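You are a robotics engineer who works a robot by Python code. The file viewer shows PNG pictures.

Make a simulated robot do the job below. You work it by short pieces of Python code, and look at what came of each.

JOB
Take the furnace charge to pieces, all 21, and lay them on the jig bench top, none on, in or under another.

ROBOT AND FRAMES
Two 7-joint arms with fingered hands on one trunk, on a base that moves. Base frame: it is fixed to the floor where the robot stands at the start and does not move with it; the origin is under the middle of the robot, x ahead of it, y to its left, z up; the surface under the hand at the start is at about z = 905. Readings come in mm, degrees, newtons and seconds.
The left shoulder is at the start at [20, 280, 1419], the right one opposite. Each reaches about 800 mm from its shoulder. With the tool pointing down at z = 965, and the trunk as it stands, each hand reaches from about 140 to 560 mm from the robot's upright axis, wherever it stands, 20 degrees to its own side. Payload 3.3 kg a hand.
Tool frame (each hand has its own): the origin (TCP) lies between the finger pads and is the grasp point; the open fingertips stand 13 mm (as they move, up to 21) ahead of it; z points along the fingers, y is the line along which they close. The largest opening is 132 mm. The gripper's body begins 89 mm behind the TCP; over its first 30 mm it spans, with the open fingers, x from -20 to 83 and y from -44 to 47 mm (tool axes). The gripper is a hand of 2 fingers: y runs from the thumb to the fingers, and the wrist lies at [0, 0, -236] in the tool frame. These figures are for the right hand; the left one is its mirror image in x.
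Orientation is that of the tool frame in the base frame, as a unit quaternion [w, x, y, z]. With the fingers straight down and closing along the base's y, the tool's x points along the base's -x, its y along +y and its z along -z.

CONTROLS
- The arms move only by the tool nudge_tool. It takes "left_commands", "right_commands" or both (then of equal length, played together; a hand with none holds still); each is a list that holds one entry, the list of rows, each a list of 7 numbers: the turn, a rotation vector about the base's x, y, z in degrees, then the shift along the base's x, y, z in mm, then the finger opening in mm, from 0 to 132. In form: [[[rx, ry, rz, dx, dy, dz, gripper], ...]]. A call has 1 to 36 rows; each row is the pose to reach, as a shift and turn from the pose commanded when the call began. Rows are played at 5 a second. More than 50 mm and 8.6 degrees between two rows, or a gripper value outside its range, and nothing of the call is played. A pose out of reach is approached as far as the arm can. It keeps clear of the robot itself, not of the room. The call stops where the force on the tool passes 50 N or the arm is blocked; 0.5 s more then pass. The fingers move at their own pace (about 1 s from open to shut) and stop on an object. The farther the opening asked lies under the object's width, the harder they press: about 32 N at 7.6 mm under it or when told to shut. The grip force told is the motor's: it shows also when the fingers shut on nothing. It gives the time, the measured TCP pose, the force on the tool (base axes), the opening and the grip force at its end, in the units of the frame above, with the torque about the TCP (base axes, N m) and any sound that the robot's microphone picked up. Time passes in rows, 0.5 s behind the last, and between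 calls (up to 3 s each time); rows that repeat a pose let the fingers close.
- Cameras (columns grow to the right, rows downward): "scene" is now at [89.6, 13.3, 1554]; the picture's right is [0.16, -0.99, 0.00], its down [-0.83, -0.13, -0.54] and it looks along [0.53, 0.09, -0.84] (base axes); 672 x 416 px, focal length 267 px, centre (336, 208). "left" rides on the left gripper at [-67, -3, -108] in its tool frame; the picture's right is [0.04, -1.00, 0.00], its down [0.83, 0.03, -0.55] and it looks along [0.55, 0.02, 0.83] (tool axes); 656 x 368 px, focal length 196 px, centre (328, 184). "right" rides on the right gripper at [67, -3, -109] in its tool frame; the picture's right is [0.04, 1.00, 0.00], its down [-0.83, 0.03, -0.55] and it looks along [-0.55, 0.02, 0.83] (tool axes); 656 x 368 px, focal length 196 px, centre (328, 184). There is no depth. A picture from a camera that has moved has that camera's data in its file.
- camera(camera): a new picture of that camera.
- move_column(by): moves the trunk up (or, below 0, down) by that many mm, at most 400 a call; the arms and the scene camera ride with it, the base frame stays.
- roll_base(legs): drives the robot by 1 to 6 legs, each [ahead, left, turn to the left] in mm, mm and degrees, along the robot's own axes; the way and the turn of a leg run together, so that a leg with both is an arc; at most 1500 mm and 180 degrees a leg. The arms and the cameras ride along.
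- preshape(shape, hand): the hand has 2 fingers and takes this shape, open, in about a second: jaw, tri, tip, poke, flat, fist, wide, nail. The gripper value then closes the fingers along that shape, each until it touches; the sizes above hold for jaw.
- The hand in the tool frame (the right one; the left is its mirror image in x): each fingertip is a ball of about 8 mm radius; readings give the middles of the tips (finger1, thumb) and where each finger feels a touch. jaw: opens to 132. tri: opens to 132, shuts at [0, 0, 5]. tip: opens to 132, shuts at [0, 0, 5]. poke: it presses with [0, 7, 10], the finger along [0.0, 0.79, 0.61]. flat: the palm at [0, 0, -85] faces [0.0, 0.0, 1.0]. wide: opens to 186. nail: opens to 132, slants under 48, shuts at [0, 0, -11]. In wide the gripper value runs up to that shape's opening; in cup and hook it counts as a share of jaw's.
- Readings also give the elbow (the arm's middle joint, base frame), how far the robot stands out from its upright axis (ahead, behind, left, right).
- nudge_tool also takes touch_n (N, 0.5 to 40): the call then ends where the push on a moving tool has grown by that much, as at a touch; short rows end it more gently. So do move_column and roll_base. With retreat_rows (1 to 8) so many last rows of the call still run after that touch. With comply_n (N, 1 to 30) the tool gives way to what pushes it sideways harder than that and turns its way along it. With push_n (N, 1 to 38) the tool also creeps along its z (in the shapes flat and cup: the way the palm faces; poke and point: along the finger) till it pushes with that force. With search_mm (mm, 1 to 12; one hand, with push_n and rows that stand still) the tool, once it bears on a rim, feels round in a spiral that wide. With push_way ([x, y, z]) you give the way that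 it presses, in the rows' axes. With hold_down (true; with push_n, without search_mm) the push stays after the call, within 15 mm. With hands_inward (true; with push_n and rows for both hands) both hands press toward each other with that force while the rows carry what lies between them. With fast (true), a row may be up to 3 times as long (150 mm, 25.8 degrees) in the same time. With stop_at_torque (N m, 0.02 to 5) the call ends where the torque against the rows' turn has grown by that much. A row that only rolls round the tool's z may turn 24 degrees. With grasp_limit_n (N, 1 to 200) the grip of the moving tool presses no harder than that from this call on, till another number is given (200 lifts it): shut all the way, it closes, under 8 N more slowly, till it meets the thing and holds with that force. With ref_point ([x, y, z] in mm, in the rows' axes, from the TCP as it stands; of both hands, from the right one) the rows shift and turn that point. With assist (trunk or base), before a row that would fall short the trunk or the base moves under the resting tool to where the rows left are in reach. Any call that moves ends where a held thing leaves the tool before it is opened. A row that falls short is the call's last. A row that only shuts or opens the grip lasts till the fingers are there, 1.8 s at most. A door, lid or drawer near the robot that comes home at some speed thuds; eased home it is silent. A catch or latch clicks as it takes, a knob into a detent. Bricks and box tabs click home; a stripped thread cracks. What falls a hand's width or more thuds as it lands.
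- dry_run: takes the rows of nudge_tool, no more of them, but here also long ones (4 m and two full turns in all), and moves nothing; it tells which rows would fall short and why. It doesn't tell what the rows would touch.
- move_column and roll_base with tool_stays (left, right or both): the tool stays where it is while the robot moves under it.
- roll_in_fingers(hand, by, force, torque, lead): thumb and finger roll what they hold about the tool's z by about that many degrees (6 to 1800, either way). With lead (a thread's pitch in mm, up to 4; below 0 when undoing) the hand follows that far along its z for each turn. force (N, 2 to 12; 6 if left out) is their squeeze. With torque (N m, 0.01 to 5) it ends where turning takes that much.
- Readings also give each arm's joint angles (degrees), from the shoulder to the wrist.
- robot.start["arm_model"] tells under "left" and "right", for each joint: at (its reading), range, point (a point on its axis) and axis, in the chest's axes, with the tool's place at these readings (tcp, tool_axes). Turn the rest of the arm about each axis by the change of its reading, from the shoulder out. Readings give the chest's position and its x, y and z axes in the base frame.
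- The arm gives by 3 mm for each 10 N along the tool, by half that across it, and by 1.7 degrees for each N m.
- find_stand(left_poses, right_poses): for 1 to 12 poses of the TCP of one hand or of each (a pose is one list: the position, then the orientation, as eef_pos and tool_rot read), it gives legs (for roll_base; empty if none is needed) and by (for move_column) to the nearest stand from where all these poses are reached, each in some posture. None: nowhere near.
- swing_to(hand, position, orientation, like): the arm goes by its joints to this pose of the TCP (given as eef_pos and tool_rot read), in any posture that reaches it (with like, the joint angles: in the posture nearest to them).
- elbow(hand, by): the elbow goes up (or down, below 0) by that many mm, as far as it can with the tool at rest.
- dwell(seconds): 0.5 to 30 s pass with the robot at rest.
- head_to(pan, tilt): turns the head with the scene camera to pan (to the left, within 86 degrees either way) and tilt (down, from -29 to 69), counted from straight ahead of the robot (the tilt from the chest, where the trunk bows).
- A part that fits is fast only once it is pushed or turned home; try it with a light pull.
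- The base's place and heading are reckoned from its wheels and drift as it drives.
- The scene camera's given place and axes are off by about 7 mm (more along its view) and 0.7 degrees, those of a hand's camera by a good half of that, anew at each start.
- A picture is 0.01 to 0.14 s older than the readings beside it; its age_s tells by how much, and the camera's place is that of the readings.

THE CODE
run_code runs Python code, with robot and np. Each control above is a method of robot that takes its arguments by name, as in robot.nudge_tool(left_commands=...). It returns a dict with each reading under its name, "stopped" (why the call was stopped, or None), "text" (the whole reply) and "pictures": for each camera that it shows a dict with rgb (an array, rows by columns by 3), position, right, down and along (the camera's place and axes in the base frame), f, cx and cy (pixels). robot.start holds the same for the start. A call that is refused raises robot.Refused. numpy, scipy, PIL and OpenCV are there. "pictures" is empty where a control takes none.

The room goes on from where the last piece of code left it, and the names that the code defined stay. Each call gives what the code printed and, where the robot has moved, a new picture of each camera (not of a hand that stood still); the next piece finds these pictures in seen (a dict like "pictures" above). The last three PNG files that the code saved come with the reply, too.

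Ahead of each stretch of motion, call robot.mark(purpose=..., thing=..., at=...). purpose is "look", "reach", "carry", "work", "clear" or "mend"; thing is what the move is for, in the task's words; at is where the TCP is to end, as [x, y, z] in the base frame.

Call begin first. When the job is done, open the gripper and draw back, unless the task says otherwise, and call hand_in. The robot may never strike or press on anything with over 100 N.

Request:
begin()

```text
The code runs in /workdir/runs/start0.
time: 0.0
left_eef_pos: [400.7, 253.3, 1298.0]
left_tool_rot: [0.0, 0.0, 1.0, 0.0]
left_wrist_force: [0.7, -0.4, -0.9]
left_ft_torque: [-0.02, 0.02, -0.02]
left_grip_width: 131.7
left_finger_force: 0.1
left_shape: jaw
left_fingertips: [[-0.4, 73.8, 6.0], [0.0, -75.4, 4.9]]
left_joint angles: [133.6, 26.0, -117.5, 94.2, -81.8, 37.6, -118.6]
left_elbow: [228.5, 385.6, 1595.5]
right_eef_pos: [402.4, -76.9, 1300.9]
right_tool_rot: [0.0, -0.001, 1.0, 0.0]
right_wrist_force: [-0.6, -0.3, -0.2]
right_ft_torque: [0.02, 0.0, 0.01]
right_grip_width: 132.0
right_finger_force: 0.0
right_shape: jaw
right_fingertips: [[-0.5, 74.0, 5.3], [0.2, -74.0, 5.1]]
right_joint angles: [127.8, -3.3, -108.6, 71.6, -83.8, 41.9, 70.9]
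right_elbow: [256.1, -234.9, 1591.5]
trunk travel left (down, up): [-700.0, 61.0]
robot x, y, heading: [-1.2, 3.0, -0.2]
stands out: [491.0, 280.0, 459.0, 335.0]
chest position: [5.1, 1.0, 1418.3]
chest axes: [[1.0, 0.0, -0.0045], [0.0, 1.0, -0.001], [0.0045, 0.001, 1.0]]
head pan, tilt: [9.2, 57.1]
at 0 s; pictures: scene, right, left
```

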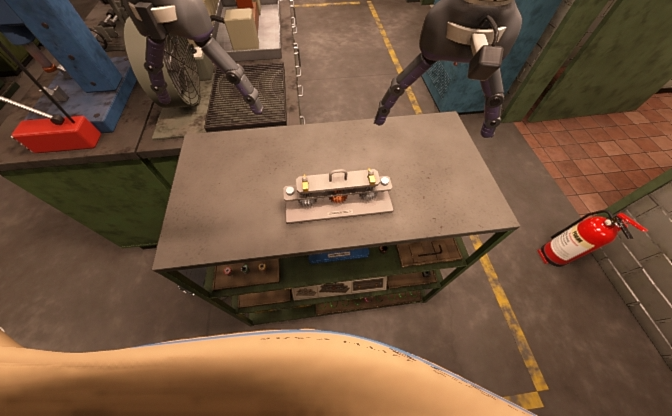

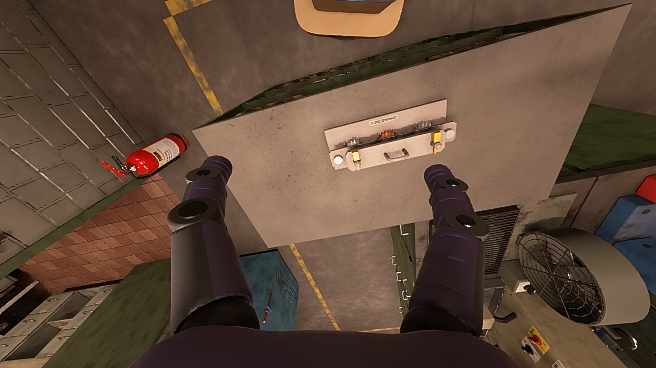

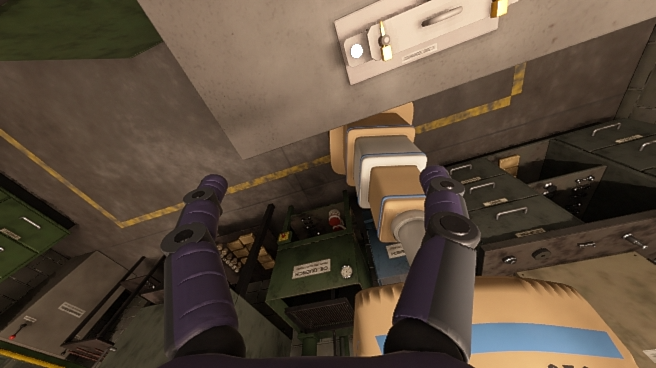

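```python
from PIL import Image
import numpy as np, cv2, json
print(robot.start.keys())
P=robot.start['pictures']
for k,v in P.items():
    print(k,{a:(b if a!='rgb' else b.shape) for a,b in v.items()})
def crop(p,x0,y0,x1,y1,s,name):
    im=Image.fromarray(p['rgb'][y0:y1,x0:x1]).resize(((x1-x0)*s,(y1-y0)*s),Image.LANCZOS)
    im.save(name)
crop(P['scene'],270,150,410,235,9,'a.png')
crop(P['right'],310,85,470,185,8,'b.png')
crop(P['left'],320,0,530,100,6,'c.png')
print(robot.start['arm_model'])
```

```text
dict_keys(['stopped', 'text', 'time', 'left_eef_pos', 'left_tool_rot', 'left_wrist_force', 'left_ft_torque', 'left_grip_width', 'left_finger_force', 'left_shape', 'left_fingertips', 'left_joint angles', 'left_elbow', 'right_eef_pos', 'right_tool_rot', 'right_wrist_force', 'right_ft_torque', 'right_grip_width', 'right_finger_force', 'right_shape', 'right_fingertips', 'right_joint angles', 'right_elbow', 'trunk travel left (down, up)', 'robot x, y, heading', 'stands out', 'chest position', 'chest axes', 'head pan, tilt', 'pictures', 'arm_model'])
scene {'position': array([  89.6,   13.3, 1554. ]), 'right': array([ 1.591e-01, -9.873e-01,  3.000e-04]), 'down': array([-0.831 , -0.1341, -0.5399]), 'along': array([ 0.533 ,  0.0856, -0.8418]), 'f': 267.3, 'cx': 336.0, 'cy': 208.0, 'age_s': 0.036, 'rgb': (416, 672, 3)}
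right {'position': array([ 334.9,  -79.4, 1411.3]), 'right': array([-0.0403,  0.9992, -0.0021]), 'down': array([0.8325, 0.0347, 0.5529]), 'along': array([ 0.5525,  0.0205, -0.8332]), 'f': 196.5, 'cx': 328.0, 'cy': 184.0, 'age_s': 0.051, 'rgb': (368, 656, 3)}
left {'position': array([ 465.8,  251.3, 1407.2]), 'right': array([-4.070e-02, -9.992e-01,  9.000e-04]), 'down': array([-0.8316,  0.0344,  0.5544]), 'along': array([-0.5539,  0.0218, -0.8322]), 'f': 196.5, 'cx': 328.0, 'cy': 184.0, 'age_s': 0.048, 'rgb': (368, 656, 3)}
{'left': {'at': [133.57, 25.98, -117.46, 94.2, -81.76, 37.61, -118.55], 'range': [[-66.0, 170.0], [-23.0, 147.0], [-147.0, 147.0], [2.0, 144.0], [-84.0, 84.0], [-115.0, 115.0], [-172.0, 172.0]], 'point': [[14.5, 212.8, 1.2], [14.5, 278.9, 1.2], [71.2, 317.1, 55.6], [220.5, 383.6, 180.7], [349.1, 230.5, 176.3], [387.4, 251.2, 120.6], [387.9, 251.2, 65.6]], 'axis': [[0.0, -1.0, -0.001], [-0.692, -0.0007, 0.7219], [-0.649, -0.4374, -0.6225], [0.4682, 0.4153, -0.7799], [-0.6911, -0.3778, -0.6161], [-0.4778, 0.8785, -0.0027], [-0.0077, -0.0011, 1.0]], 'slides': [False, False, False, False, False, False, False], 'tcp': [389.3, 251.4, -115.8], 'tool_axes': [[-1.0, 0.0001, -0.0077], [0.0001, 1.0, 0.0011], [0.0077, 0.0011, -1.0]]}, 'right': {'at': [127.82, -3.29, -108.64, 71.64, -83.79, 41.92, 70.9], 'range': [[-66.0, 170.0], [-23.0, 147.0], [-147.0, 147.0], [2.0, 144.0], [-84.0, 84.0], [-115.0, 115.0], [-172.0, 172.0]], 'point': [[14.5, -215.5, 0.8], [14.5, -281.6, 0.7], [83.2, -276.6, 54.4], [247.8, -238.3, 171.8], [345.6, -63.8, 175.8], [390.7, -79.2, 123.5], [391.2, -79.1, 68.5]], 'axis': [[0.0, -1.0, -0.001], [0.6162, 0.0008, -0.7876], [0.7863, 0.0568, 0.6153], [-0.5984, 0.3184, 0.7352], [0.6977, -0.2441, 0.6735], [0.3268, 0.9451, 0.0039], [0.0082, 0.0013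, -1.0]], 'slides': [False, False, False, False, False, False, False], 'tcp': [392.7, -78.9, -112.9], 'tool_axes': [[-1.0, -0.0003, -0.0082], [-0.0003, 1.0, 0.0012], [0.0082, 0.0013, -1.0]]}}
at 0 s; pictures: a.png, b.png, c.png
```

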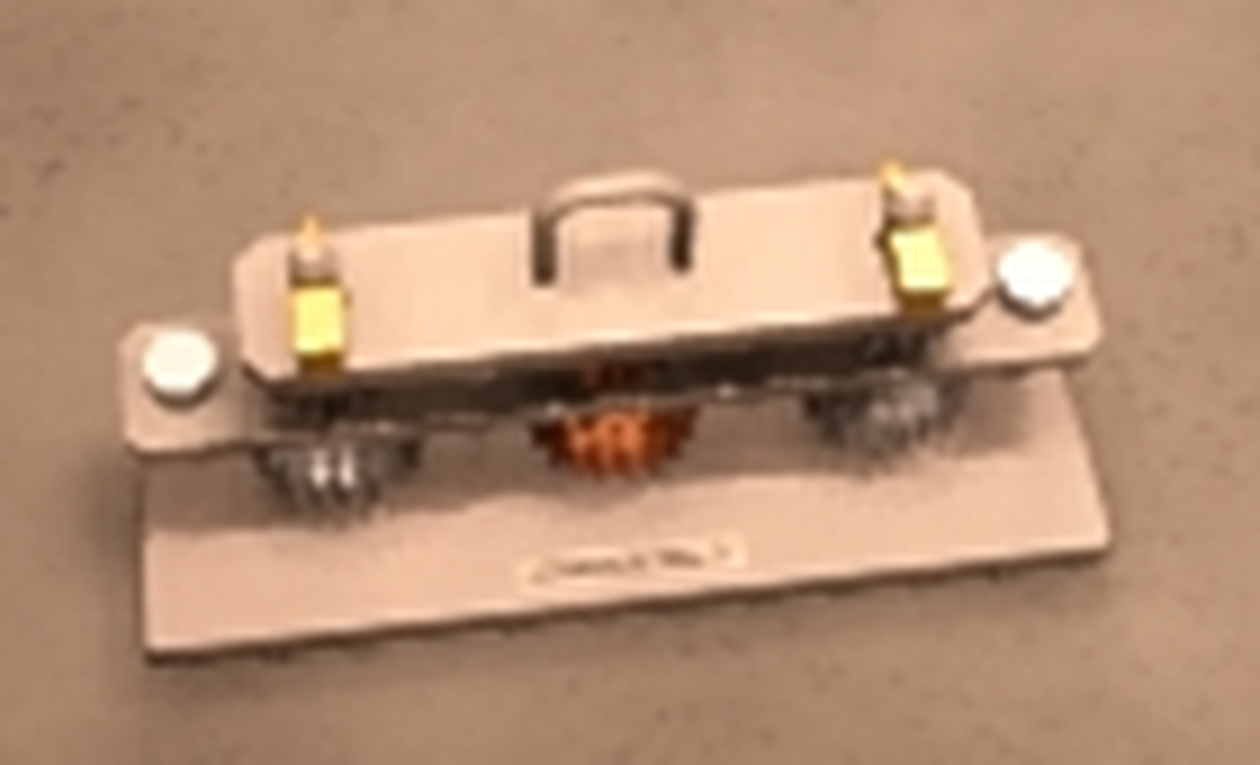

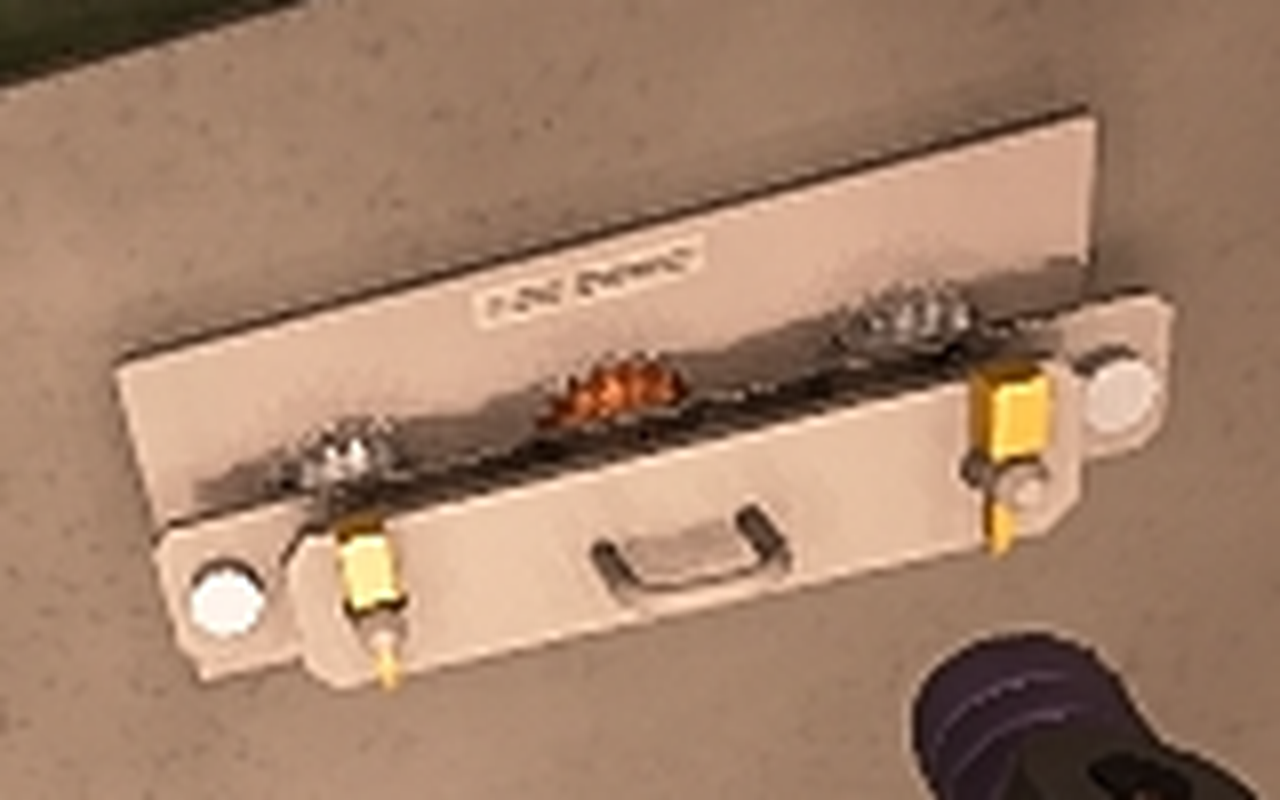

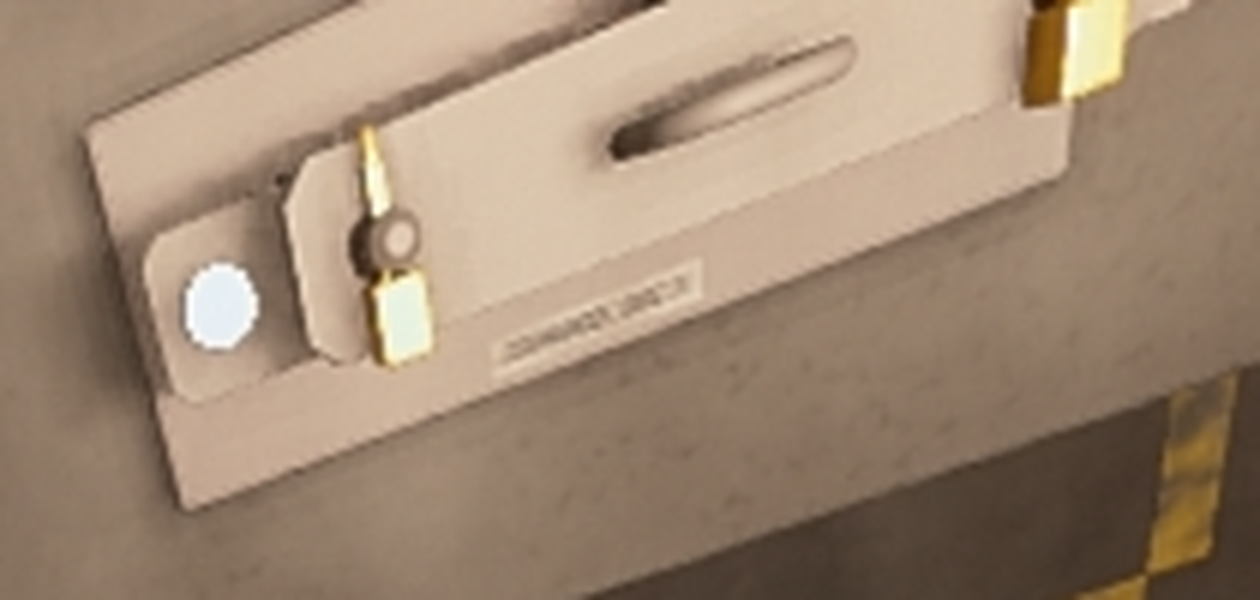

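```python
from scipy.spatial.transform import Rotation as Rot
def ray(p,u,v):
    d=p['along']+p['right']*(u-p['cx'])/p['f']+p['down']*(v-p['cy'])/p['f']
    return np.array(p['position'],float),d/np.linalg.norm(d)
def proj(p,X):
    d=np.array(X,float)-p['position']; z=d@p['along']
    return np.array([p['cx']+p['f']*(d@p['right'])/z,p['cy']+p['f']*(d@p['down'])/z]).T
def onz(p,u,v,z):
    o,d=ray(p,u,v); return o+d*(z-o[2])/d[2]
def tri(obs):
    A=np.zeros((3,3));b=np.zeros(3)
    for p,u,v in obs:
        o,d=ray(p,u,v);M=np.eye(3)-np.outer(d,d);A+=M;b+=M@o
    X=np.linalg.solve(A,b)
    return X.round(1),[ (proj(p,X)-[u,v]).round(1).tolist() for p,u,v in obs]
S=lambda x,y:(P['scene'],270+x/9,150+y/9)
R=lambda x,y:(P['right'],310+x/8,85+y/8)
L=lambda x,y:(P['left'],320+x/6,y/6)
pts={'knobL':[S(180,360),R(1120,393),L(221,306)],'knobR':[S(1035,272),R(227,600)],
'baseFL':[S(147,650),R(1095,117),L(187,508)],'baseFR':[S(1108,541),R(117,372),L(1066,175)],
'postL':[S(312,258),R(1025,490),L(398,238)],'postR':[S(908,200),R(385,637)],
'pinLhead':[S(316,320),R(1015,415),L(405,318)],'pinRhead':[S(920,260),R(368,568),L(1095,45)],
'pinLtip':[S(311,220),R(997,552),L(366,128)],'pinRtip':[S(889,165),R(390,686)],
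'handle':[S(612,183),R(700,595),L(760,85)],'hfootL':[S(545,278),R(750,515),L(622,147)],'hfootR':[S(682,265),R(603,550)]}
for k,o in pts.items(): print(k,*tri(o))
for n,(u,v) in {'FL':(153,269),'FR':(519,228),'BR':(457,112),'BL':(185,132)}.items(): print(n,onz(P['scene'],u,v,905).round())
print(tri([(P['scene'],153,269),(P['right'],632,4),(P['left'],243,159)]))
print(tri([(P['scene'],519,228),(P['right'],192,130)]))
print(tri([(P['scene'],457,112),(P['right'],268,248)]))
print(onz(P['left'],334.2,22,912))
Image.fromarray(P['scene']['rgb']).resize((1344,832),Image.LANCZOS).save('a.png')
```

```text
knobL [471.3 196.1 995.5] [[-0.5, 2.4], [2.4, 0.8], [2.9, -3.3]]
knobR [ 537.3  -45.8 1008.9] [[1.0, 0.8], [1.1, 0.8]]
baseFL [411.4 198.9 933.1] [[-0.1, 1.9], [2.6, 0.3], [2.0, -2.4]]
baseFR [495.2 -78.8 933.3] [[-0.3, 1.7], [1.4, -0.3], [4.2, -3.4]]
postL [ 484.2  156.2 1034. ] [[-0.4, 2.5], [2.5, 0.5], [3.5, -4.2]]
postR [ 530.9   -5.8 1040.4] [[0.8, 0.9], [1.0, 0.9]]
pinLhead [ 467.   151.  1028.6] [[-0.1, 2.7], [3.0, 0.7], [3.3, -3.9]]
pinRhead [ 515.    -9.3 1028.8] [[-0.2, 2.3], [1.8, 0.3], [5.3, -4.4]]
pinLtip [ 508.   163.5 1020. ] [[-0.5, 2.5], [2.3, 0.6], [3.7, -4.6]]
pinRtip [5.5280e+02 1.0000e-01 1.0286e+03] [[0.9, 1.0], [1.1, 1.0]]
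handle [ 511.1   76.5 1046.2] [[-0.2, 3.3], [3.0, 0.4], [6.2, -6.6]]
hfootL [ 501.9   95.2 1015.1] [[-0.6, 2.5], [2.0, 0.5], [4.3, -4.5]]
hfootR [ 512.5   53.9 1021.6] [[0.9, 1.1], [1.2, 1.2]]
FL [247. 505. 905.]
FR [ 516. -428.  905.]
BR [ 995. -300.  905.]
BL [730. 656. 905.]
(array([237.8, 488.2, 923. ]), [[0.1, 2.2], [4.1, 1.7], [1.2, -1.0]])
(array([ 515. , -427.6,  907.2]), [[0.2, -0.0], [0.2, -0.0]])
(array([ 835.6, -244.2, 1019.8]), [[-0.3, -0.2], [-0.3, -0.2]])
[515.89089386 236.67054434 912.        ]
at 0 s; pictures: a.png
```

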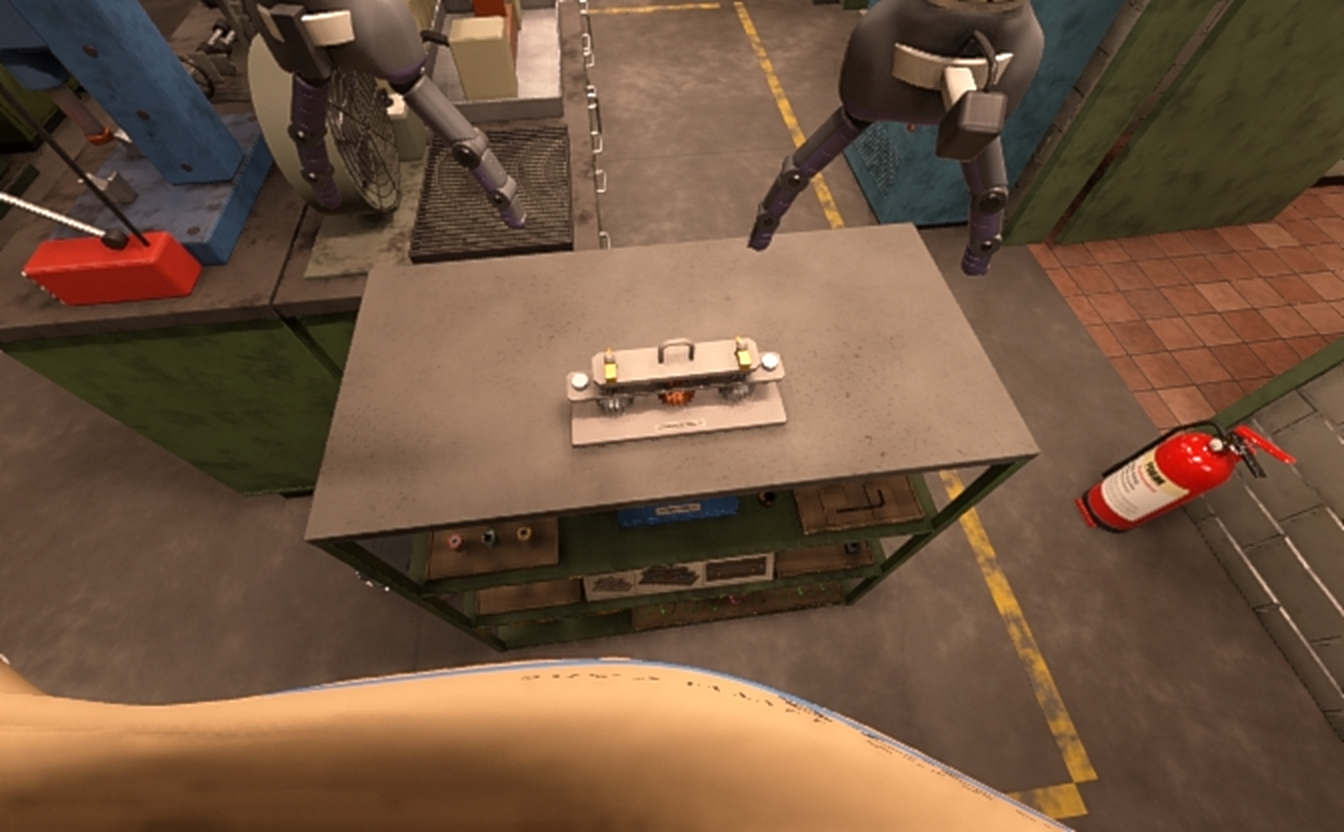

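```python
def avg(cam,n=6):
    ims=[]
    for i in range(n):
        r=robot.camera(camera=cam); p=r['pictures'][cam]; ims.append(p['rgb'].astype(float))
    p=dict(p); p['rgb']=np.clip(np.mean(ims,0),0,255).round().astype(np.uint8); return p
P0={c:avg(c,4) for c in ['scene','left','right']}
from scipy.ndimage import map_coordinates, gaussian_filter
def edgefit(p,a,b,w=5,n=25):
    g=gaussian_filter(p['rgb'].astype(float).mean(2),0.6)
    a=np.array(a,float);b=np.array(b,float);t=(b-a)/np.linalg.norm(b-a);nn=np.array([-t[1],t[0]])
    out=[]
    for s in np.linspace(0.03,0.97,n):
        c=a+(b-a)*s; ks=np.arange(-w,w+.01,0.1)
        prof=np.mean([map_coordinates(g,[(c[1]+ks*nn[1]+j*t[1])-.5,(c[0]+ks*nn[0]+j*t[0])-.5],order=3,mode='nearest') for j in (-2,0,2)],0)
        k=np.argmax(abs(np.gradient(prof))); out.append(ks[k])
    return np.round(out,1)
print(edgefit(P0['right'],(192,130),(632,4)))
print(edgefit(P0['scene'],(153,269),(519,228)))
print(edgefit(P0['left'],(243,159),(656,27)))
print(edgefit(P0['left'],(243,159),(138,0)))
Image.fromarray(P0['right']['rgb']).resize((1312,736),Image.LANCZOS).save('a.png')
Image.fromarray(P0['left']['rgb']).resize((1312,736),Image.LANCZOS).save('b.png')
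r=robot.dry_run(right_commands=[[[0,0,16,130,70,-270,40]]]); print(r['text'])
```

```text
[ 0.3  0.3  0.3  0.1  0.1  0.1  0.1 -0.   0.1 -0.   0.2 -0.  -0.  -0.1
 -0.1 -0.1 -0.2 -0.2 -0.2 -0.2 -0.3 -0.3 -0.3 -0.3 -0.4]
[ 0.9  0.9  0.6  0.6  0.6  0.4  0.2  0.3  0.2 -0.1 -0.1 -0.1 -0.3 -0.3
 -0.3 -0.5 -0.6 -0.6 -0.7 -0.9 -1.  -1.  -1.1 -1.2 -1.3]
[ 0.5 -0.  -0.3 -0.8 -0.9 -0.6 -1.7 -2.1 -0.6 -2.4 -3.5 -3.8 -4.4 -4.9
 -5.  -5.  -5.  -5.  -0.5 -5.   0.6  4.2 -4.5  4.8  2.5]
[-0.5 -0.7 -0.7 -0.6 -0.7 -0.5 -0.7 -0.8 -0.8 -0.7 -0.8 -0.8 -0.9 -0.8
 -0.8 -0.7 -0.8 -0.8 -0.9 -1.1 -1.1 -1.  -1.  -1.1 -1. ]
right hand would fall short: row 1 (row 1: the arm would meet the robot's body; short by 175.0 mm and 9.0 degrees; no clear posture reaches the last pose from here; it does with the base 71.0 mm ahead and 71.0 to the left; it does with the tool turned by [26.0, -15.0, 0.0] degrees about the base axes; with assist the robot looks for a place from which the rows are in reach)
right fingertips at the last pose, as now bent (base frame): [[510.0, 63.0, 1027.0], [551.0, -79.0, 1027.0]]
at 0 s; pictures: scene, a.png, b.png
```

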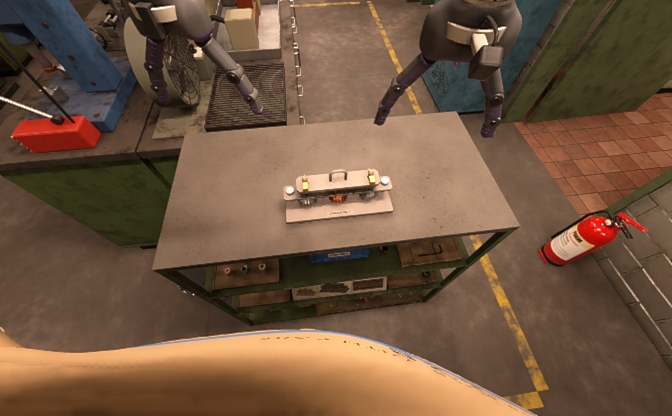

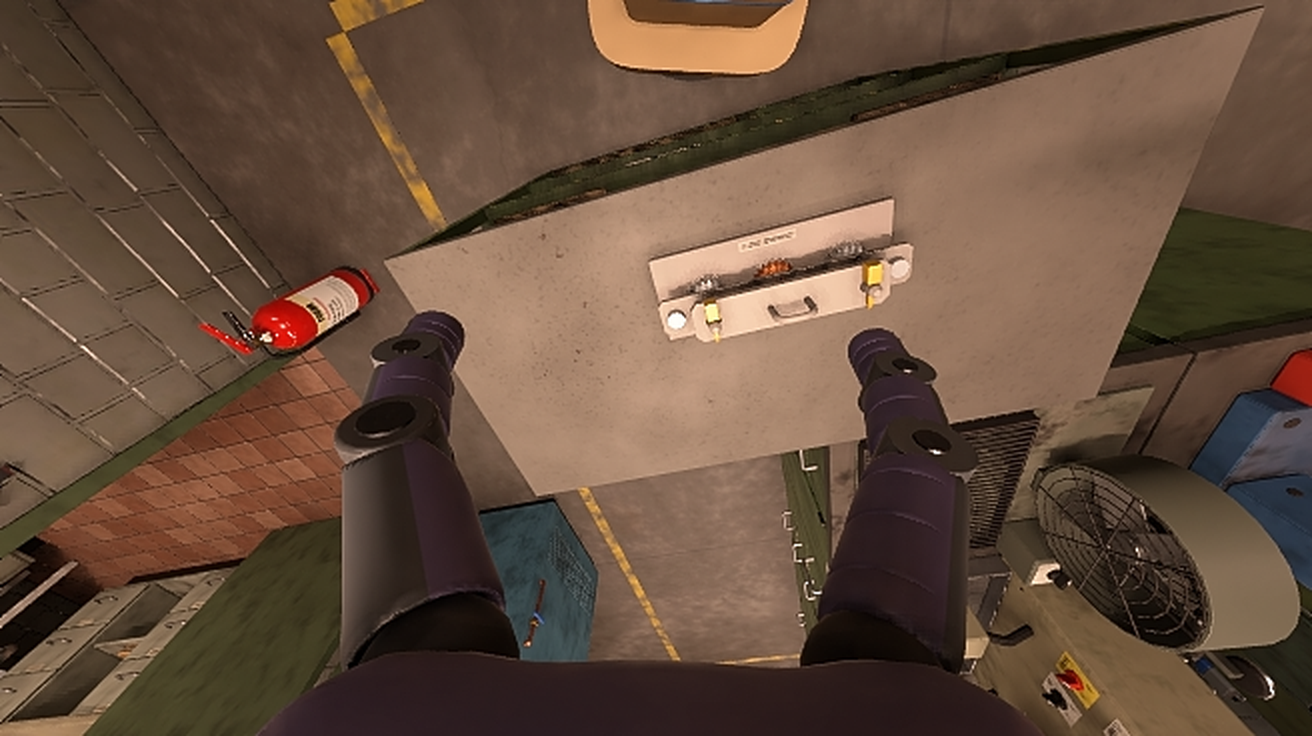

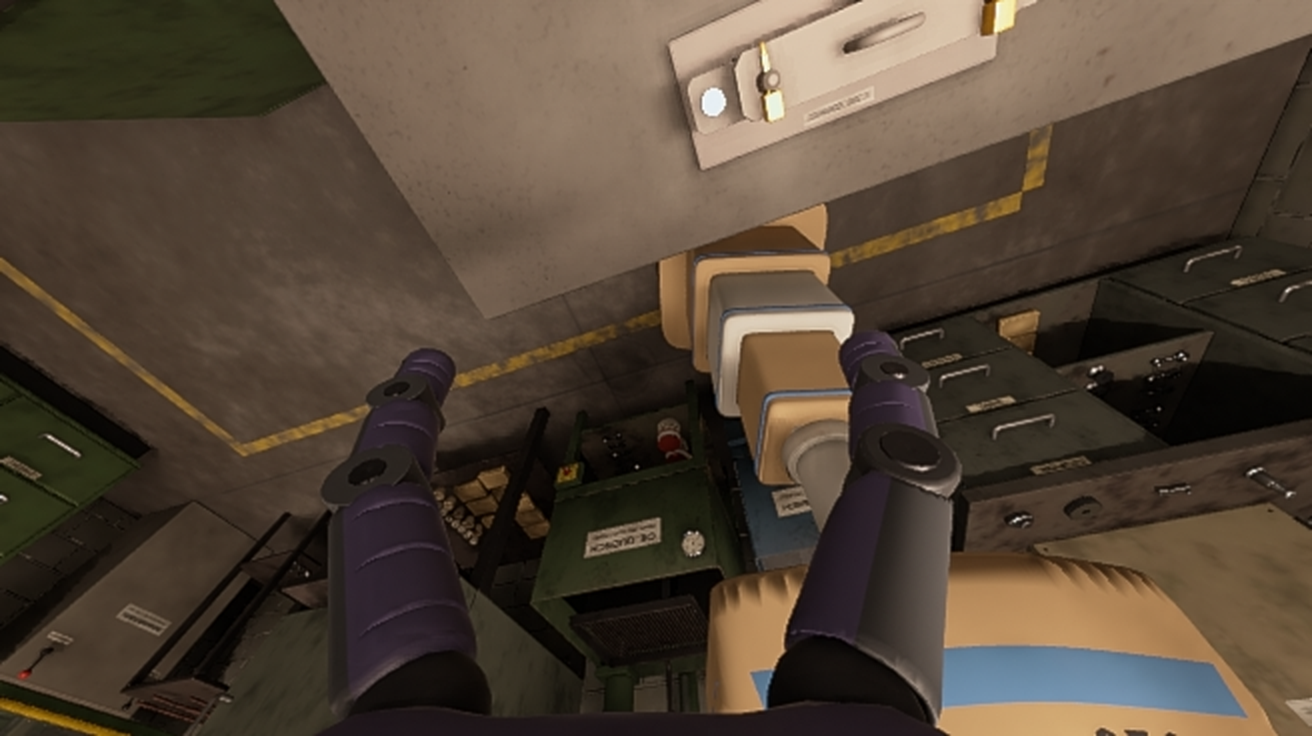

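```python
import time
def q2R(q): return Rot.from_quat([q[1],q[2],q[3],q[0]])
def R2q(R): x,y,z,w=R.as_quat(); return [w,x,y,z]
DOWN=q2R([0,0,1,0])
def ori(yaw=0,tilt=0,flip=False):
    # yaw about z; tilt>0: wrist toward -u (the robot); flip: tool turned 180 about its own z
    R=Rot.from_euler('z',yaw,degrees=True)*Rot.from_euler('y',-tilt,degrees=True)*DOWN
    if flip: R=R*Rot.from_euler('z',180,degrees=True)
    return R
print(ori(0,30).as_matrix().round(2))
t=time.time()
for dz in (0,100,200,300):
  for (x,y,z,tl) in [(460,-85,1030,0),(460,0,1060,0),(460,0,930,0),(460,-85,930,30),(460,-85,1080,30),(380,-300,915,0),(560,-300,915,0),(620,-200,915,0)]:
    r=robot.find_stand(right_poses=[[x,y,z+dz]+R2q(ori(0,tl))])
    print(dz,(x,y,z,tl),{k:v for k,v in r.items() if k in('legs','by')})
print(time.time()-t, r)
```

```text
[[-0.87  0.    0.5 ]
 [ 0.    1.    0.  ]
 [-0.5   0.   -0.87]]
0 (460, -85, 1030, 0) {'legs': [[0.0, 0.0, 15.0]], 'by': 0.0}
0 (460, 0, 1060, 0) {'legs': [[0.0, 75.0, 0.0], [0.0, 0.0, 15.0]], 'by': 0.0}
0 (460, 0, 930, 0) {'legs': [[0.0, 75.0, 0.0], [0.0, 0.0, 15.0]], 'by': -100.0}
0 (460, -85, 930, 30) {'legs': [], 'by': -100.0}
0 (460, -85, 1080, 30) {'legs': [], 'by': 0.0}
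0 (380, -300, 915, 0) {'legs': [], 'by': 0.0}
0 (560, -300, 915, 0) {'legs': [[0.0, 0.0, 30.0]], 'by': -100.0}
0 (620, -200, 915, 0) {'legs': [[75.0, -75.0, 0.0], [0.0, 0.0, 30.0]], 'by': -100.0}
100 (460, -85, 1030, 0) {'legs': [[0.0, 0.0, 15.0]], 'by': 0.0}
100 (460, 0, 1060, 0) {'legs': [[0.0, 0.0, 15.0]], 'by': 0.0}
100 (460, 0, 930, 0) {'legs': [[0.0, 75.0, 0.0], [0.0, 0.0, 15.0]], 'by': 0.0}
100 (460, -85, 930, 30) {'legs': [], 'by': 0.0}
100 (460, -85, 1080, 30) {'legs': [], 'by': 0.0}
100 (380, -300, 915, 0) {'legs': [], 'by': 0.0}
100 (560, -300, 915, 0) {'legs': [[0.0, 0.0, 30.0]], 'by': 0.0}
100 (620, -200, 915, 0) {'legs': [[75.0, -75.0, 0.0], [0.0, 0.0, 30.0]], 'by': 0.0}
200 (460, -85, 1030, 0) {'legs': [[0.0, 0.0, 15.0]], 'by': 0.0}
200 (460, 0, 1060, 0) {'legs': [[0.0, 75.0, 0.0], [0.0, 0.0, 15.0]], 'by': 0.0}
200 (460, 0, 930, 0) {'legs': [[0.0, 0.0, 15.0]], 'by': 0.0}
200 (460, -85, 930, 30) {'legs': [], 'by': 0.0}
200 (460, -85, 1080, 30) {'legs': [], 'by': 0.0}
200 (380, -300, 915, 0) {'legs': [], 'by': 0.0}
200 (560, -300, 915, 0) {'legs': [[0.0, 0.0, 30.0]], 'by': 0.0}
200 (620, -200, 915, 0) {'legs': [[75.0, -75.0, 0.0], [0.0, 0.0, 30.0]], 'by': 0.0}
300 (460, -85, 1030, 0) {'legs': [[0.0, 0.0, 15.0]], 'by': 0.0}
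300 (460, 0, 1060, 0) {'legs': [[0.0, 75.0, 0.0], [0.0, 0.0, 15.0]], 'by': 0.0}
300 (460, 0, 930, 0) {'legs': [[0.0, 0.0, 15.0]], 'by': 0.0}
300 (460, -85, 930, 30) {'legs': [], 'by': 0.0}
300 (460, -85, 1080, 30) {'legs': [], 'by': 0.0}
300 (380, -300, 915, 0) {'legs': [], 'by': 0.0}
300 (560, -300, 915, 0) {'legs': [[0.0, 0.0, 30.0]], 'by': 0.0}
300 (620, -200, 915, 0) {'legs': [[75.0, -75.0, 0.0], [0.0, 0.0, 30.0]], 'by': 0.0}
18.29770827293396 {'stopped': None, 'text': 'legs: [[75.0, -75.0, 0.0], [0.0, 0.0, 30.0]]\nby: 0.0', 'legs': [[75.0, -75.0, 0.0], [0.0, 0.0, 30.0]], 'by': 0.0, 'pictures': {}}
at 0 s; pictures: scene
```

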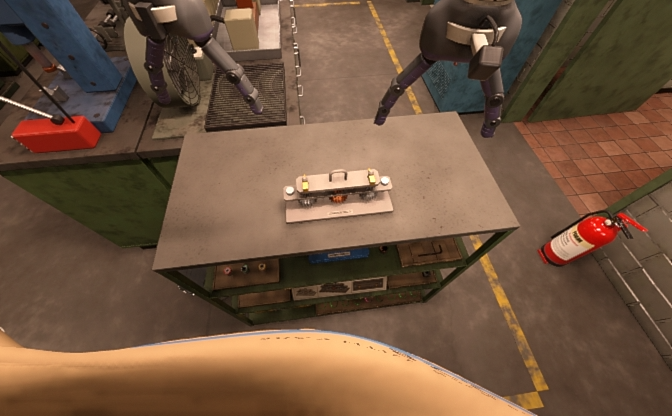

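```python
from scipy.optimize import least_squares
AM=robot.start['arm_model']
def fk(h,q,full=False):
    m=AM[h];Rm=np.eye(3);t=np.zeros(3);pts=[]
    for i in range(7):
        a=np.array(m['axis'][i]);a=a/np.linalg.norm(a);p=np.array(m['point'][i])
        pts.append(Rm@p+t)
        Ri=Rot.from_rotvec(a*np.radians(q[i]-m['at'][i])).as_matrix()
        t=Rm@(p-Ri@p)+t;Rm=Rm@Ri
    X=Rm@np.array(m['tcp'])+t;Q=Rm@np.array(m['tool_axes']).T
    return (X,Q,pts) if full else (X,Q)
def ik(h,X,Rr,q0=None,margin=3):
    m=AM[h];lo=np.array(m['range'])[:,0]+margin;hi=np.array(m['range'])[:,1]-margin
    q0=np.clip(np.array(m['at'] if q0 is None else q0,float),lo+.01,hi-.01);Rt=Rr.as_matrix()
    def f(q):
        x,Q=fk(h,q);return np.r_[x-X,Rot.from_matrix(Q@Rt.T).as_rotvec()*200,0.002*(q-q0)]
    s=least_squares(f,q0,bounds=(lo,hi),max_nfev=60)
    return s.x,np.linalg.norm(s.fun[:6])
for h in AM:
    x,Q,p=fk(h,AM[h]['at'],True);p=np.array(p);print(np.linalg.norm(np.diff(p,axis=0),axis=1).round())
t=time.time()
for ch in (1418,1318,1218):
  print('chest',ch)
  for (x,y,z,yaw,tl) in [(435,-85,1030,0,0),(435,-85,1080,0,0),(435,0,1080,0,0),(435,0,1100,0,25),(435,0,930,0,25),(435,0,930,30,25),(435,-85,930,0,30),(435,-85,1080,0,30),(340,-220,915,0,0),(340,-420,915,0,0),(530,-420,915,0,0),(530,-220,915,0,0),(340,-220,925,0,30),(340,-420,925,0,30),(600,-220,925,0,30),(600,0,925,0,30),(435,-125,1000,90,0),(435,0,1050,90,0)]:
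    q,e=ik('right',np.array([x-5,y,z-ch]),ori(yaw,tl))
    print((x,y,z,yaw,tl),q.round(),round(e,1))
print(time.time()-t)
```

```text
[ 66.  87. 206. 200.  71.  55.]
[ 66.  87. 206. 200.  71.  55.]
chest 1418
(435, -85, 1030, 0, 0) [  89.   -6. -116.   58.  -67.   13.   67.] 0.0
(435, -85, 1080, 0, 0) [  98.   -4. -117.   65.  -68.   18.   71.] 0.0
(435, 0, 1080, 0, 0) [  95.  -20. -119.   47.  -68.   24.   71.] 8.1
(435, 0, 1100, 0, 25) [ 103.  -16. -118.   82.  -64.   -8.  100.] 0.0
(435, 0, 930, 0, 25) [  72.  -20. -127.   54.  -52.  -21.   80.] 0.0
(435, 0, 930, 30, 25) [  76.   -8. -129.   68.  -35.  -19.   48.] 0.0
(435, -85, 930, 0, 30) [  77.   -5. -131.   79.  -46.  -35.   86.] 0.0
(435, -85, 1080, 0, 30) [  98.   -0. -118.  101.  -67.  -26.  101.] 0.0
(340, -220, 915, 0, 0) [  78.   22. -124.   90.  -52.  -11.   68.] 0.0
(340, -420, 915, 0, 0) [  74.   52. -117.   84.  -50.   -6.   32.] 0.0
(530, -420, 915, 0, 0) [  69.   15. -144.   15.  -35.   40.   36.] 29.2
(530, -220, 915, 0, 0) [  70.   -5. -144.   17.  -42.   35.   51.] 23.5
(340, -220, 925, 0, 30) [  79.   17. -144.  112.  -34.  -58.   83.] 0.0
(340, -420, 925, 0, 30) [  66.   69. -129.  107.    0.  -34.   13.] 0.0
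(600, -220, 925, 0, 30) [  70.    2. -131.   30.  -28.   -0.   48.] 0.0
(600, 0, 925, 0, 30) [ 51. -20. -49.  15.  -4. -37. -35.] 42.8
(435, -125, 1000, 90, 0) [  90.   -1. -127.   66.  -56.   15.  -19.] 0.0
(435, 0, 1050, 90, 0) [  90.  -20. -119.   44.  -67.   20.  -21.] 10.0
chest 1318
(435, -85, 1030, 0, 0) [ 105.   -3. -115.   68.  -71.   23.   72.] 0.0
(435, -85, 1080, 0, 0) [ 111.   -4. -115.   69.  -73.   29.   72.] 0.0
(435, 0, 1080, 0, 0) [ 114.  -20. -125.   56.  -63.   42.   80.] 6.6
(435, 0, 1100, 0, 25) [ 117.  -13. -110.   86.  -70.    3.   99.] 0.0
(435, 0, 930, 0, 25) [  92.  -18. -124.   75.  -59.  -14.   95.] 0.0
(435, 0, 930, 30, 25) [  93.   -5. -123.   85.  -45.  -17.   60.] 0.0
(435, -85, 930, 0, 30) [  92.   -2. -123.   95.  -61.  -31.   97.] 0.0
(435, -85, 1080, 0, 30) [ 115.    2. -113.  108.  -69.  -11.  105.] 0.0
(340, -220, 915, 0, 0) [  90.   27. -116.  106.  -65.   -7.   77.] 0.0
(340, -420, 915, 0, 0) [  96.   58. -126.  100.  -60.   -2.   41.] 0.0
(530, -420, 915, 0, 0) [  82.   15. -144.   20.  -51.   46.   26.] 11.2
(530, -220, 915, 0, 0) [  83.   -6. -144.   23.  -54.   43.   47.] 4.2
(340, -220, 925, 0, 30) [  87.   22. -126.  130.  -72.  -53.  109.] 0.0
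(340, -420, 925, 0, 30) [  97.   81. -138.  125.  -24.  -36.   22.] 0.0
(600, -220, 925, 0, 30) [  87.   13. -124.   59.  -40.   -9.   52.] 0.0
(600, 0, 925, 0, 30) [ 59. -20. -45.  23. -14. -54. -30.] 11.7
(435, -125, 1000, 90, 0) [ 108.    1. -129.   78.  -55.   25.  -11.] 0.0
(435, 0, 1050, 90, 0) [ 108.  -20. -123.   53.  -66.   36.  -13.] 6.3
chest 1218
(435, -85, 1030, 0, 0) [ 118.   -5. -116.   66.  -76.   37.   69.] 0.0
(435, -85, 1080, 0, 0) [ 125.   -8. -120.   60.  -79.   47.   64.] 0.0
(435, 0, 1080, 0, 0) [ 133.  -20. -138.   62.  -40.   62.   95.] 10.8
(435, 0, 1100, 0, 25) [ 129.  -12. -105.   80.  -75.   17.   92.] 0.0
(435, 0, 930, 0, 25) [ 107.  -15. -116.   84.  -66.   -5.  100.] 0.0
(435, 0, 930, 30, 25) [ 103.   -1. -110.   93.  -58.  -11.   64.] 0.0
(435, -85, 930, 0, 30) [ 108.   -0. -117.  106.  -66.  -18.  105.] 0.0
(435, -85, 1080, 0, 30) [ 127.    5. -105.  106.  -74.    3.  101.] 0.0
(340, -220, 915, 0, 0) [ 107.   29. -114.  116.  -70.    7.   85.] 0.0
(340, -420, 915, 0, 0) [ 117.   60. -128.  109.  -72.    8.   46.] 0.0
(530, -420, 915, 0, 0) [  96.   16. -144.   25.  -65.   48.   18.] 7.1
(530, -220, 915, 0, 0) [  98.   -3. -140.   33.  -65.   46.   43.] 0.0
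(340, -220, 925, 0, 30) [ 125.    6. -144.  141.  -46.  -33.  118.] 10.1
(340, -420, 925, 0, 30) [ 114.   88. -123.  136.  -62.  -27.   41.] 0.0
(600, -220, 925, 0, 30) [  99.   17. -118.   69.  -52.   -7.   55.] 0.0
(600, 0, 925, 0, 30) [ 70. -20. -39.  28. -31. -67. -19.] 0.0
(435, -125, 1000, 90, 0) [ 124.    0. -132.   82.  -53.   39.   -8.] 0.0
(435, 0, 1050, 90, 0) [ 127.  -20. -134.   61.  -49.   56.   -0.] 9.1
7.6642067432403564
at 0 s; pictures: none, as the robot has not moved
```

```python
def linefit(p,a,b,w=3,n=25):
    ks=edgefit(p,a,b,w,n);a=np.array(a,float);b=np.array(b,float);t=(b-a)/np.linalg.norm(b-a);nn=np.array([-t[1],t[0]])
    s=np.linspace(0.03,0.97,n);ok=np.ones(n,bool)
    for i in range(4):
        c=np.polyfit(s[ok],ks[ok],1);e=abs(ks-np.polyval(c,s));ok=e<max(0.25,2*np.median(e))
    A=a+nn*np.polyval(c,0);B=b+nn*np.polyval(c,1)
    return np.cross(np.r_[A,1],np.r_[B,1])
def isect(l,m): x=np.cross(l,m);return x[:2]/x[2]
s=P0['scene'];r=P0['right'];l=P0['left']
sF=linefit(s,(153,269),(519,228));sR=linefit(s,(519,228),(457,112));sB=linefit(s,(457,112),(290,126));sL=linefit(s,(153,269),(179,160))
rF=linefit(r,(192,130),(632,4));rR=linefit(r,(192,130),(268,248));rB=linefit(r,(268,248),(425,220));rL=linefit(r,(632,4),(558,180))
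lF=linefit(l,(243,159),(640,24));lL=linefit(l,(243,159),(138,0))
obs={'FL':[(s,*isect(sF,sL)),(r,*isect(rF,rL)),(l,*isect(lF,lL))],'FR':[(s,*isect(sF,sR)),(r,*isect(rF,rR))],'BR':[(s,*isect(sB,sR)),(r,*isect(rB,rR))],'BL':[(s,*isect(sB,sL)),(r,*isect(rB,rL))]}
for k,o in obs.items(): print(k,[(np.round(x[1:],1),onz(*x,905).round()) for x in o])
for k,o in pts.items(): print(k,[onz(*x,912).round() for x in o]) if 'base' in k else 0
for c in P0: P0[c]['cam']=c;P[c]['cam']=c
def corr(p,c):
    B=np.array([p['right'],p['down'],p['along']]).T
    B2=B@Rot.from_rotvec(np.radians(c[:3])).as_matrix()
    q=dict(p);q['position']=np.array(p['position'])+B@c[3:6];q['right'],q['down'],q['along']=B2.T;return q
allo={**obs,**pts};names=list(allo)
X0=np.array([tri(allo[k])[0] for k in names])
ci={'scene':0,'right':1,'left':2};sig=np.array([[.5,.5,.5,5,5,8],[.3,.3,.3,3,3,4],[.3,.3,.3,3,3,4]])
def f(x):
    C=x[:18].reshape(3,6);X=x[18:].reshape(-1,3);res=[(C/sig).ravel()]
    for k,Xk in zip(names,X):
        for p,u,v in allo[k]: res.append((proj(corr(p,C[ci[p['cam']]]),Xk)-[u,v])/0.5)
        if k in obs: res.append([(Xk[2]-905)/2])
    return np.concatenate(res)
sol=least_squares(f,np.r_[np.zeros(18),X0.ravel()],loss='soft_l1')
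print(sol.x[:18].reshape(3,6).round(2),np.abs(sol.fun[18:]).max())
for k,X in zip(names,sol.x[18:].reshape(-1,3)):print(k,X.round(1))
```

```text
FL [(array([151.6, 270.1]), array([244., 507., 905.])), (array([632.7,   3.4]), array([231., 500., 905.])), (array([243., 160.]), array([223., 502., 905.]))]
FR [(array([520.7, 226.4]), array([ 522., -434.,  905.])), (array([191.5, 130.5]), array([ 517., -431.,  905.]))]
BR [(array([456.2, 111.3]), array([ 999., -298.,  905.])), (array([268.3, 248.2]), array([ 984., -290.,  905.]))]
BL [(array([184.6, 134.8]), array([717., 651., 905.])), (array([548.1, 198.9]), array([699., 649., 905.]))]
baseFL [array([428., 206., 912.]), array([414., 205., 912.]), array([404., 201., 912.])]
baseFR [array([515., -83., 912.]), array([503., -82., 912.]), array([492., -88., 912.])]
[[-0.29 -0.32 -0.46  2.86  7.49 -1.52]
 [ 0.17 -0.16 -0.03  3.18 -0.58 -1.89]
 [ 0.15 -0.03 -0.01  0.99 -2.63 -2.72]] 2.487928366728511
FL [228.7 501.3 905. ]
FR [ 514.1 -431.2  904.8]
BR [ 981.4 -289.5  905. ]
BL [694.8 646.9 905.3]
knobL [471.3 198.5 985.3]
knobR [543.3 -44.9 988.3]
baseFL [410.1 201.1 921.2]
baseFR [496.  -80.7 923.9]
postL [ 484.2  157.8 1025.6]
postR [ 534.9   -3.4 1023.6]
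pinLhead [ 466.7  152.3 1019.8]
pinRhead [ 515.9  -10.  1021.6]
pinLtip [ 508.4  165.4 1011. ]
pinRtip [ 557.8    2.8 1010.8]
handle [ 510.4   77.6 1038.3]
hfootL [ 502.2   96.  1006.7]
hfootR [ 514.    57.6 1006.8]
at 0 s; pictures: none, as the robot has not moved
```

```python
C0=sol.x[:18].reshape(3,6).copy()
def show(r,keys=('stopped','time','left_eef_pos','left_tool_rot','right_eef_pos','right_tool_rot','robot x, y, heading','chest position','head pan, tilt')):
    print({k:(np.round(r[k],3).tolist() if r.get(k) is not None and not isinstance(r[k],str) else r.get(k)) for k in keys})
robot.mark(purpose='reach',thing='furnace charge',at=[470,-20,1130])
r=robot.roll_base(legs=[[61.5,-70,17.2]]);print(r['text'])
if not r['stopped']:
    r=robot.move_column(by=-160);show(r)
    r=robot.head_to(pan=0,tilt=50);print(r['text'])
```

```text
time: 1.8
left_eef_pos: [377.8, 301.3, 1296.9]
left_tool_rot: [-0.002, -0.148, 0.989, 0.0]
left_wrist_force: [0.2, -0.2, -0.5]
left_ft_torque: [-0.01, 0.0, 0.0]
left_grip_width: 131.7
left_finger_force: 0.0
left_shape: jaw
left_fingertips: [[-0.4, 73.8, 6.0], [0.0, -75.4, 4.9]]
left_joint angles: [133.5, 26.0, -117.5, 94.1, -81.7, 37.7, -118.6]
left_elbow: [176.3, 374.3, 1598.7]
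right_eef_pos: [476.9, -12.9, 1301.6]
right_tool_rot: [-0.001, -0.147, 0.989, -0.001]
right_wrist_force: [0.8, -0.8, 0.0]
right_ft_torque: [-0.02, 0.05, 0.01]
right_grip_width: 132.0
right_finger_force: 0.1
right_shape: jaw
right_fingertips: [[-0.5, 74.0, 5.3], [0.2, -74.0, 5.1]]
right_joint angles: [127.8, -3.5, -108.9, 71.3, -83.8, 42.1, 70.6]
right_elbow: [381.6, -212.7, 1587.1]
trunk travel left (down, up): [-700.0, 61.0]
robot x, y, heading: [69.5, -57.5, 17.1]
stands out: [491.0, 301.0, 459.0, 335.0]
chest position: [76.7, -57.1, 1418.2]
chest axes: [[0.9562, 0.2926, -0.0049], [-0.2926, 0.9562, -0.0008], [0.0045, 0.0022, 1.0]]
head pan, tilt: [9.2, 57.1]
{'stopped': None, 'time': 4.4, 'left_eef_pos': [377.7, 299.2, 1139.4], 'left_tool_rot': [-0.001, -0.148, 0.989, 0.0], 'right_eef_pos': [477.9, -14.2, 1142.8], 'right_tool_rot': [0.0, -0.147, 0.989, -0.001], 'robot x, y, heading': [69.3, -57.4, 17.1], 'chest position': [76.5, -55.7, 1258.8], 'head pan, tilt': [9.2, 57.1]}
time: 5.5
left_eef_pos: [377.8, 299.4, 1138.9]
left_tool_rot: [-0.001, -0.148, 0.989, 0.0]
left_wrist_force: [0.4, 0.1, -0.5]
left_ft_torque: [0.03, -0.02, 0.01]
left_grip_width: 131.7
left_finger_force: 0.1
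left_shape: jaw
left_fingertips: [[-0.4, 73.8, 6.0], [0.0, -75.4, 4.9]]
left_joint angles: [132.9, 26.7, -115.0, 94.4, -83.8, 36.4, -118.6]
left_elbow: [179.5, 385.1, 1435.0]
right_eef_pos: [478.1, -14.1, 1142.3]
right_tool_rot: [-0.001, -0.147, 0.989, -0.001]
right_wrist_force: [0.0, 0.3, -0.2]
right_ft_torque: [0.01, -0.04, -0.03]
right_grip_width: 132.0
right_finger_force: 0.1
right_shape: jaw
right_fingertips: [[-0.5, 74.0, 5.3], [0.2, -74.0, 5.1]]
right_joint angles: [128.4, -3.2, -108.3, 72.0, -83.8, 41.7, 71.3]
right_elbow: [385.3, -210.8, 1427.1]
trunk travel left (down, up): [-540.0, 221.0]
robot x, y, heading: [69.3, -57.4, 17.1]
stands out: [491.0, 301.0, 461.0, 335.0]
chest position: [76.6, -55.6, 1258.7]
chest axes: [[0.9562, 0.2924, -0.0158], [-0.2924, 0.9563, -0.001], [0.0148, 0.0055, 0.9999]]
head pan, tilt: [0.1, 49.9]
at 5 s; pictures: scene, right, left
```

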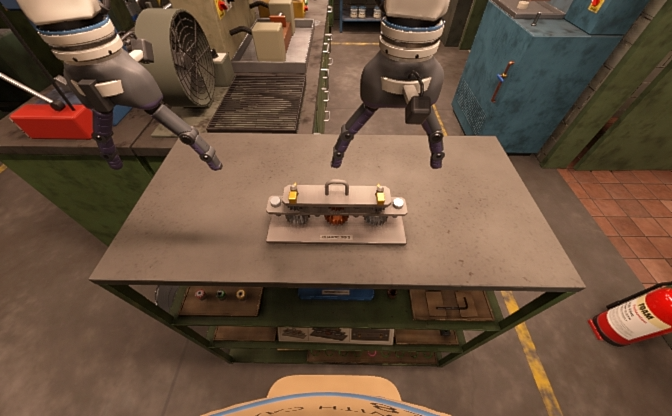

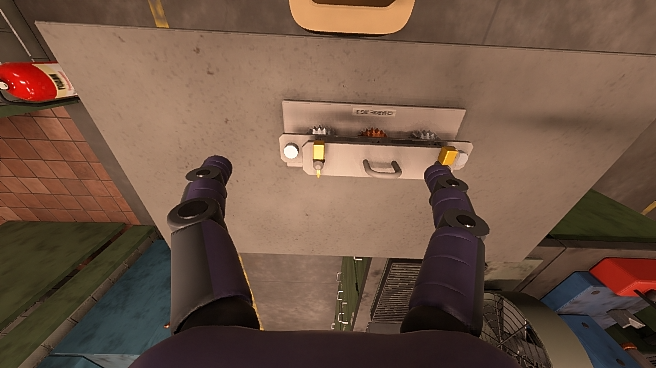

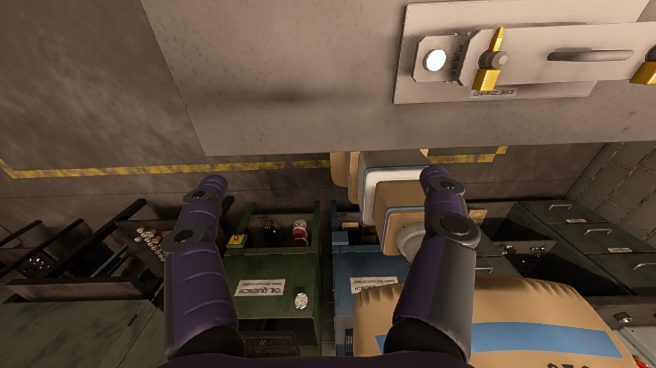

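```python
def snap(cams=('scene','left','right'),n=4):
    D={}
    for c in cams: D[c]=avg(c,n);D[c]['cam']=c
    return D
P1=snap()
crop(P1['scene'],256,170,416,250,9,'a.png')
crop(P1['right'],270,90,480,190,7,'b.png')
crop(P1['left'],385,0,656,110,5,'c.png')
```

```text
at 5 s; pictures: a.png, b.png, c.png
```

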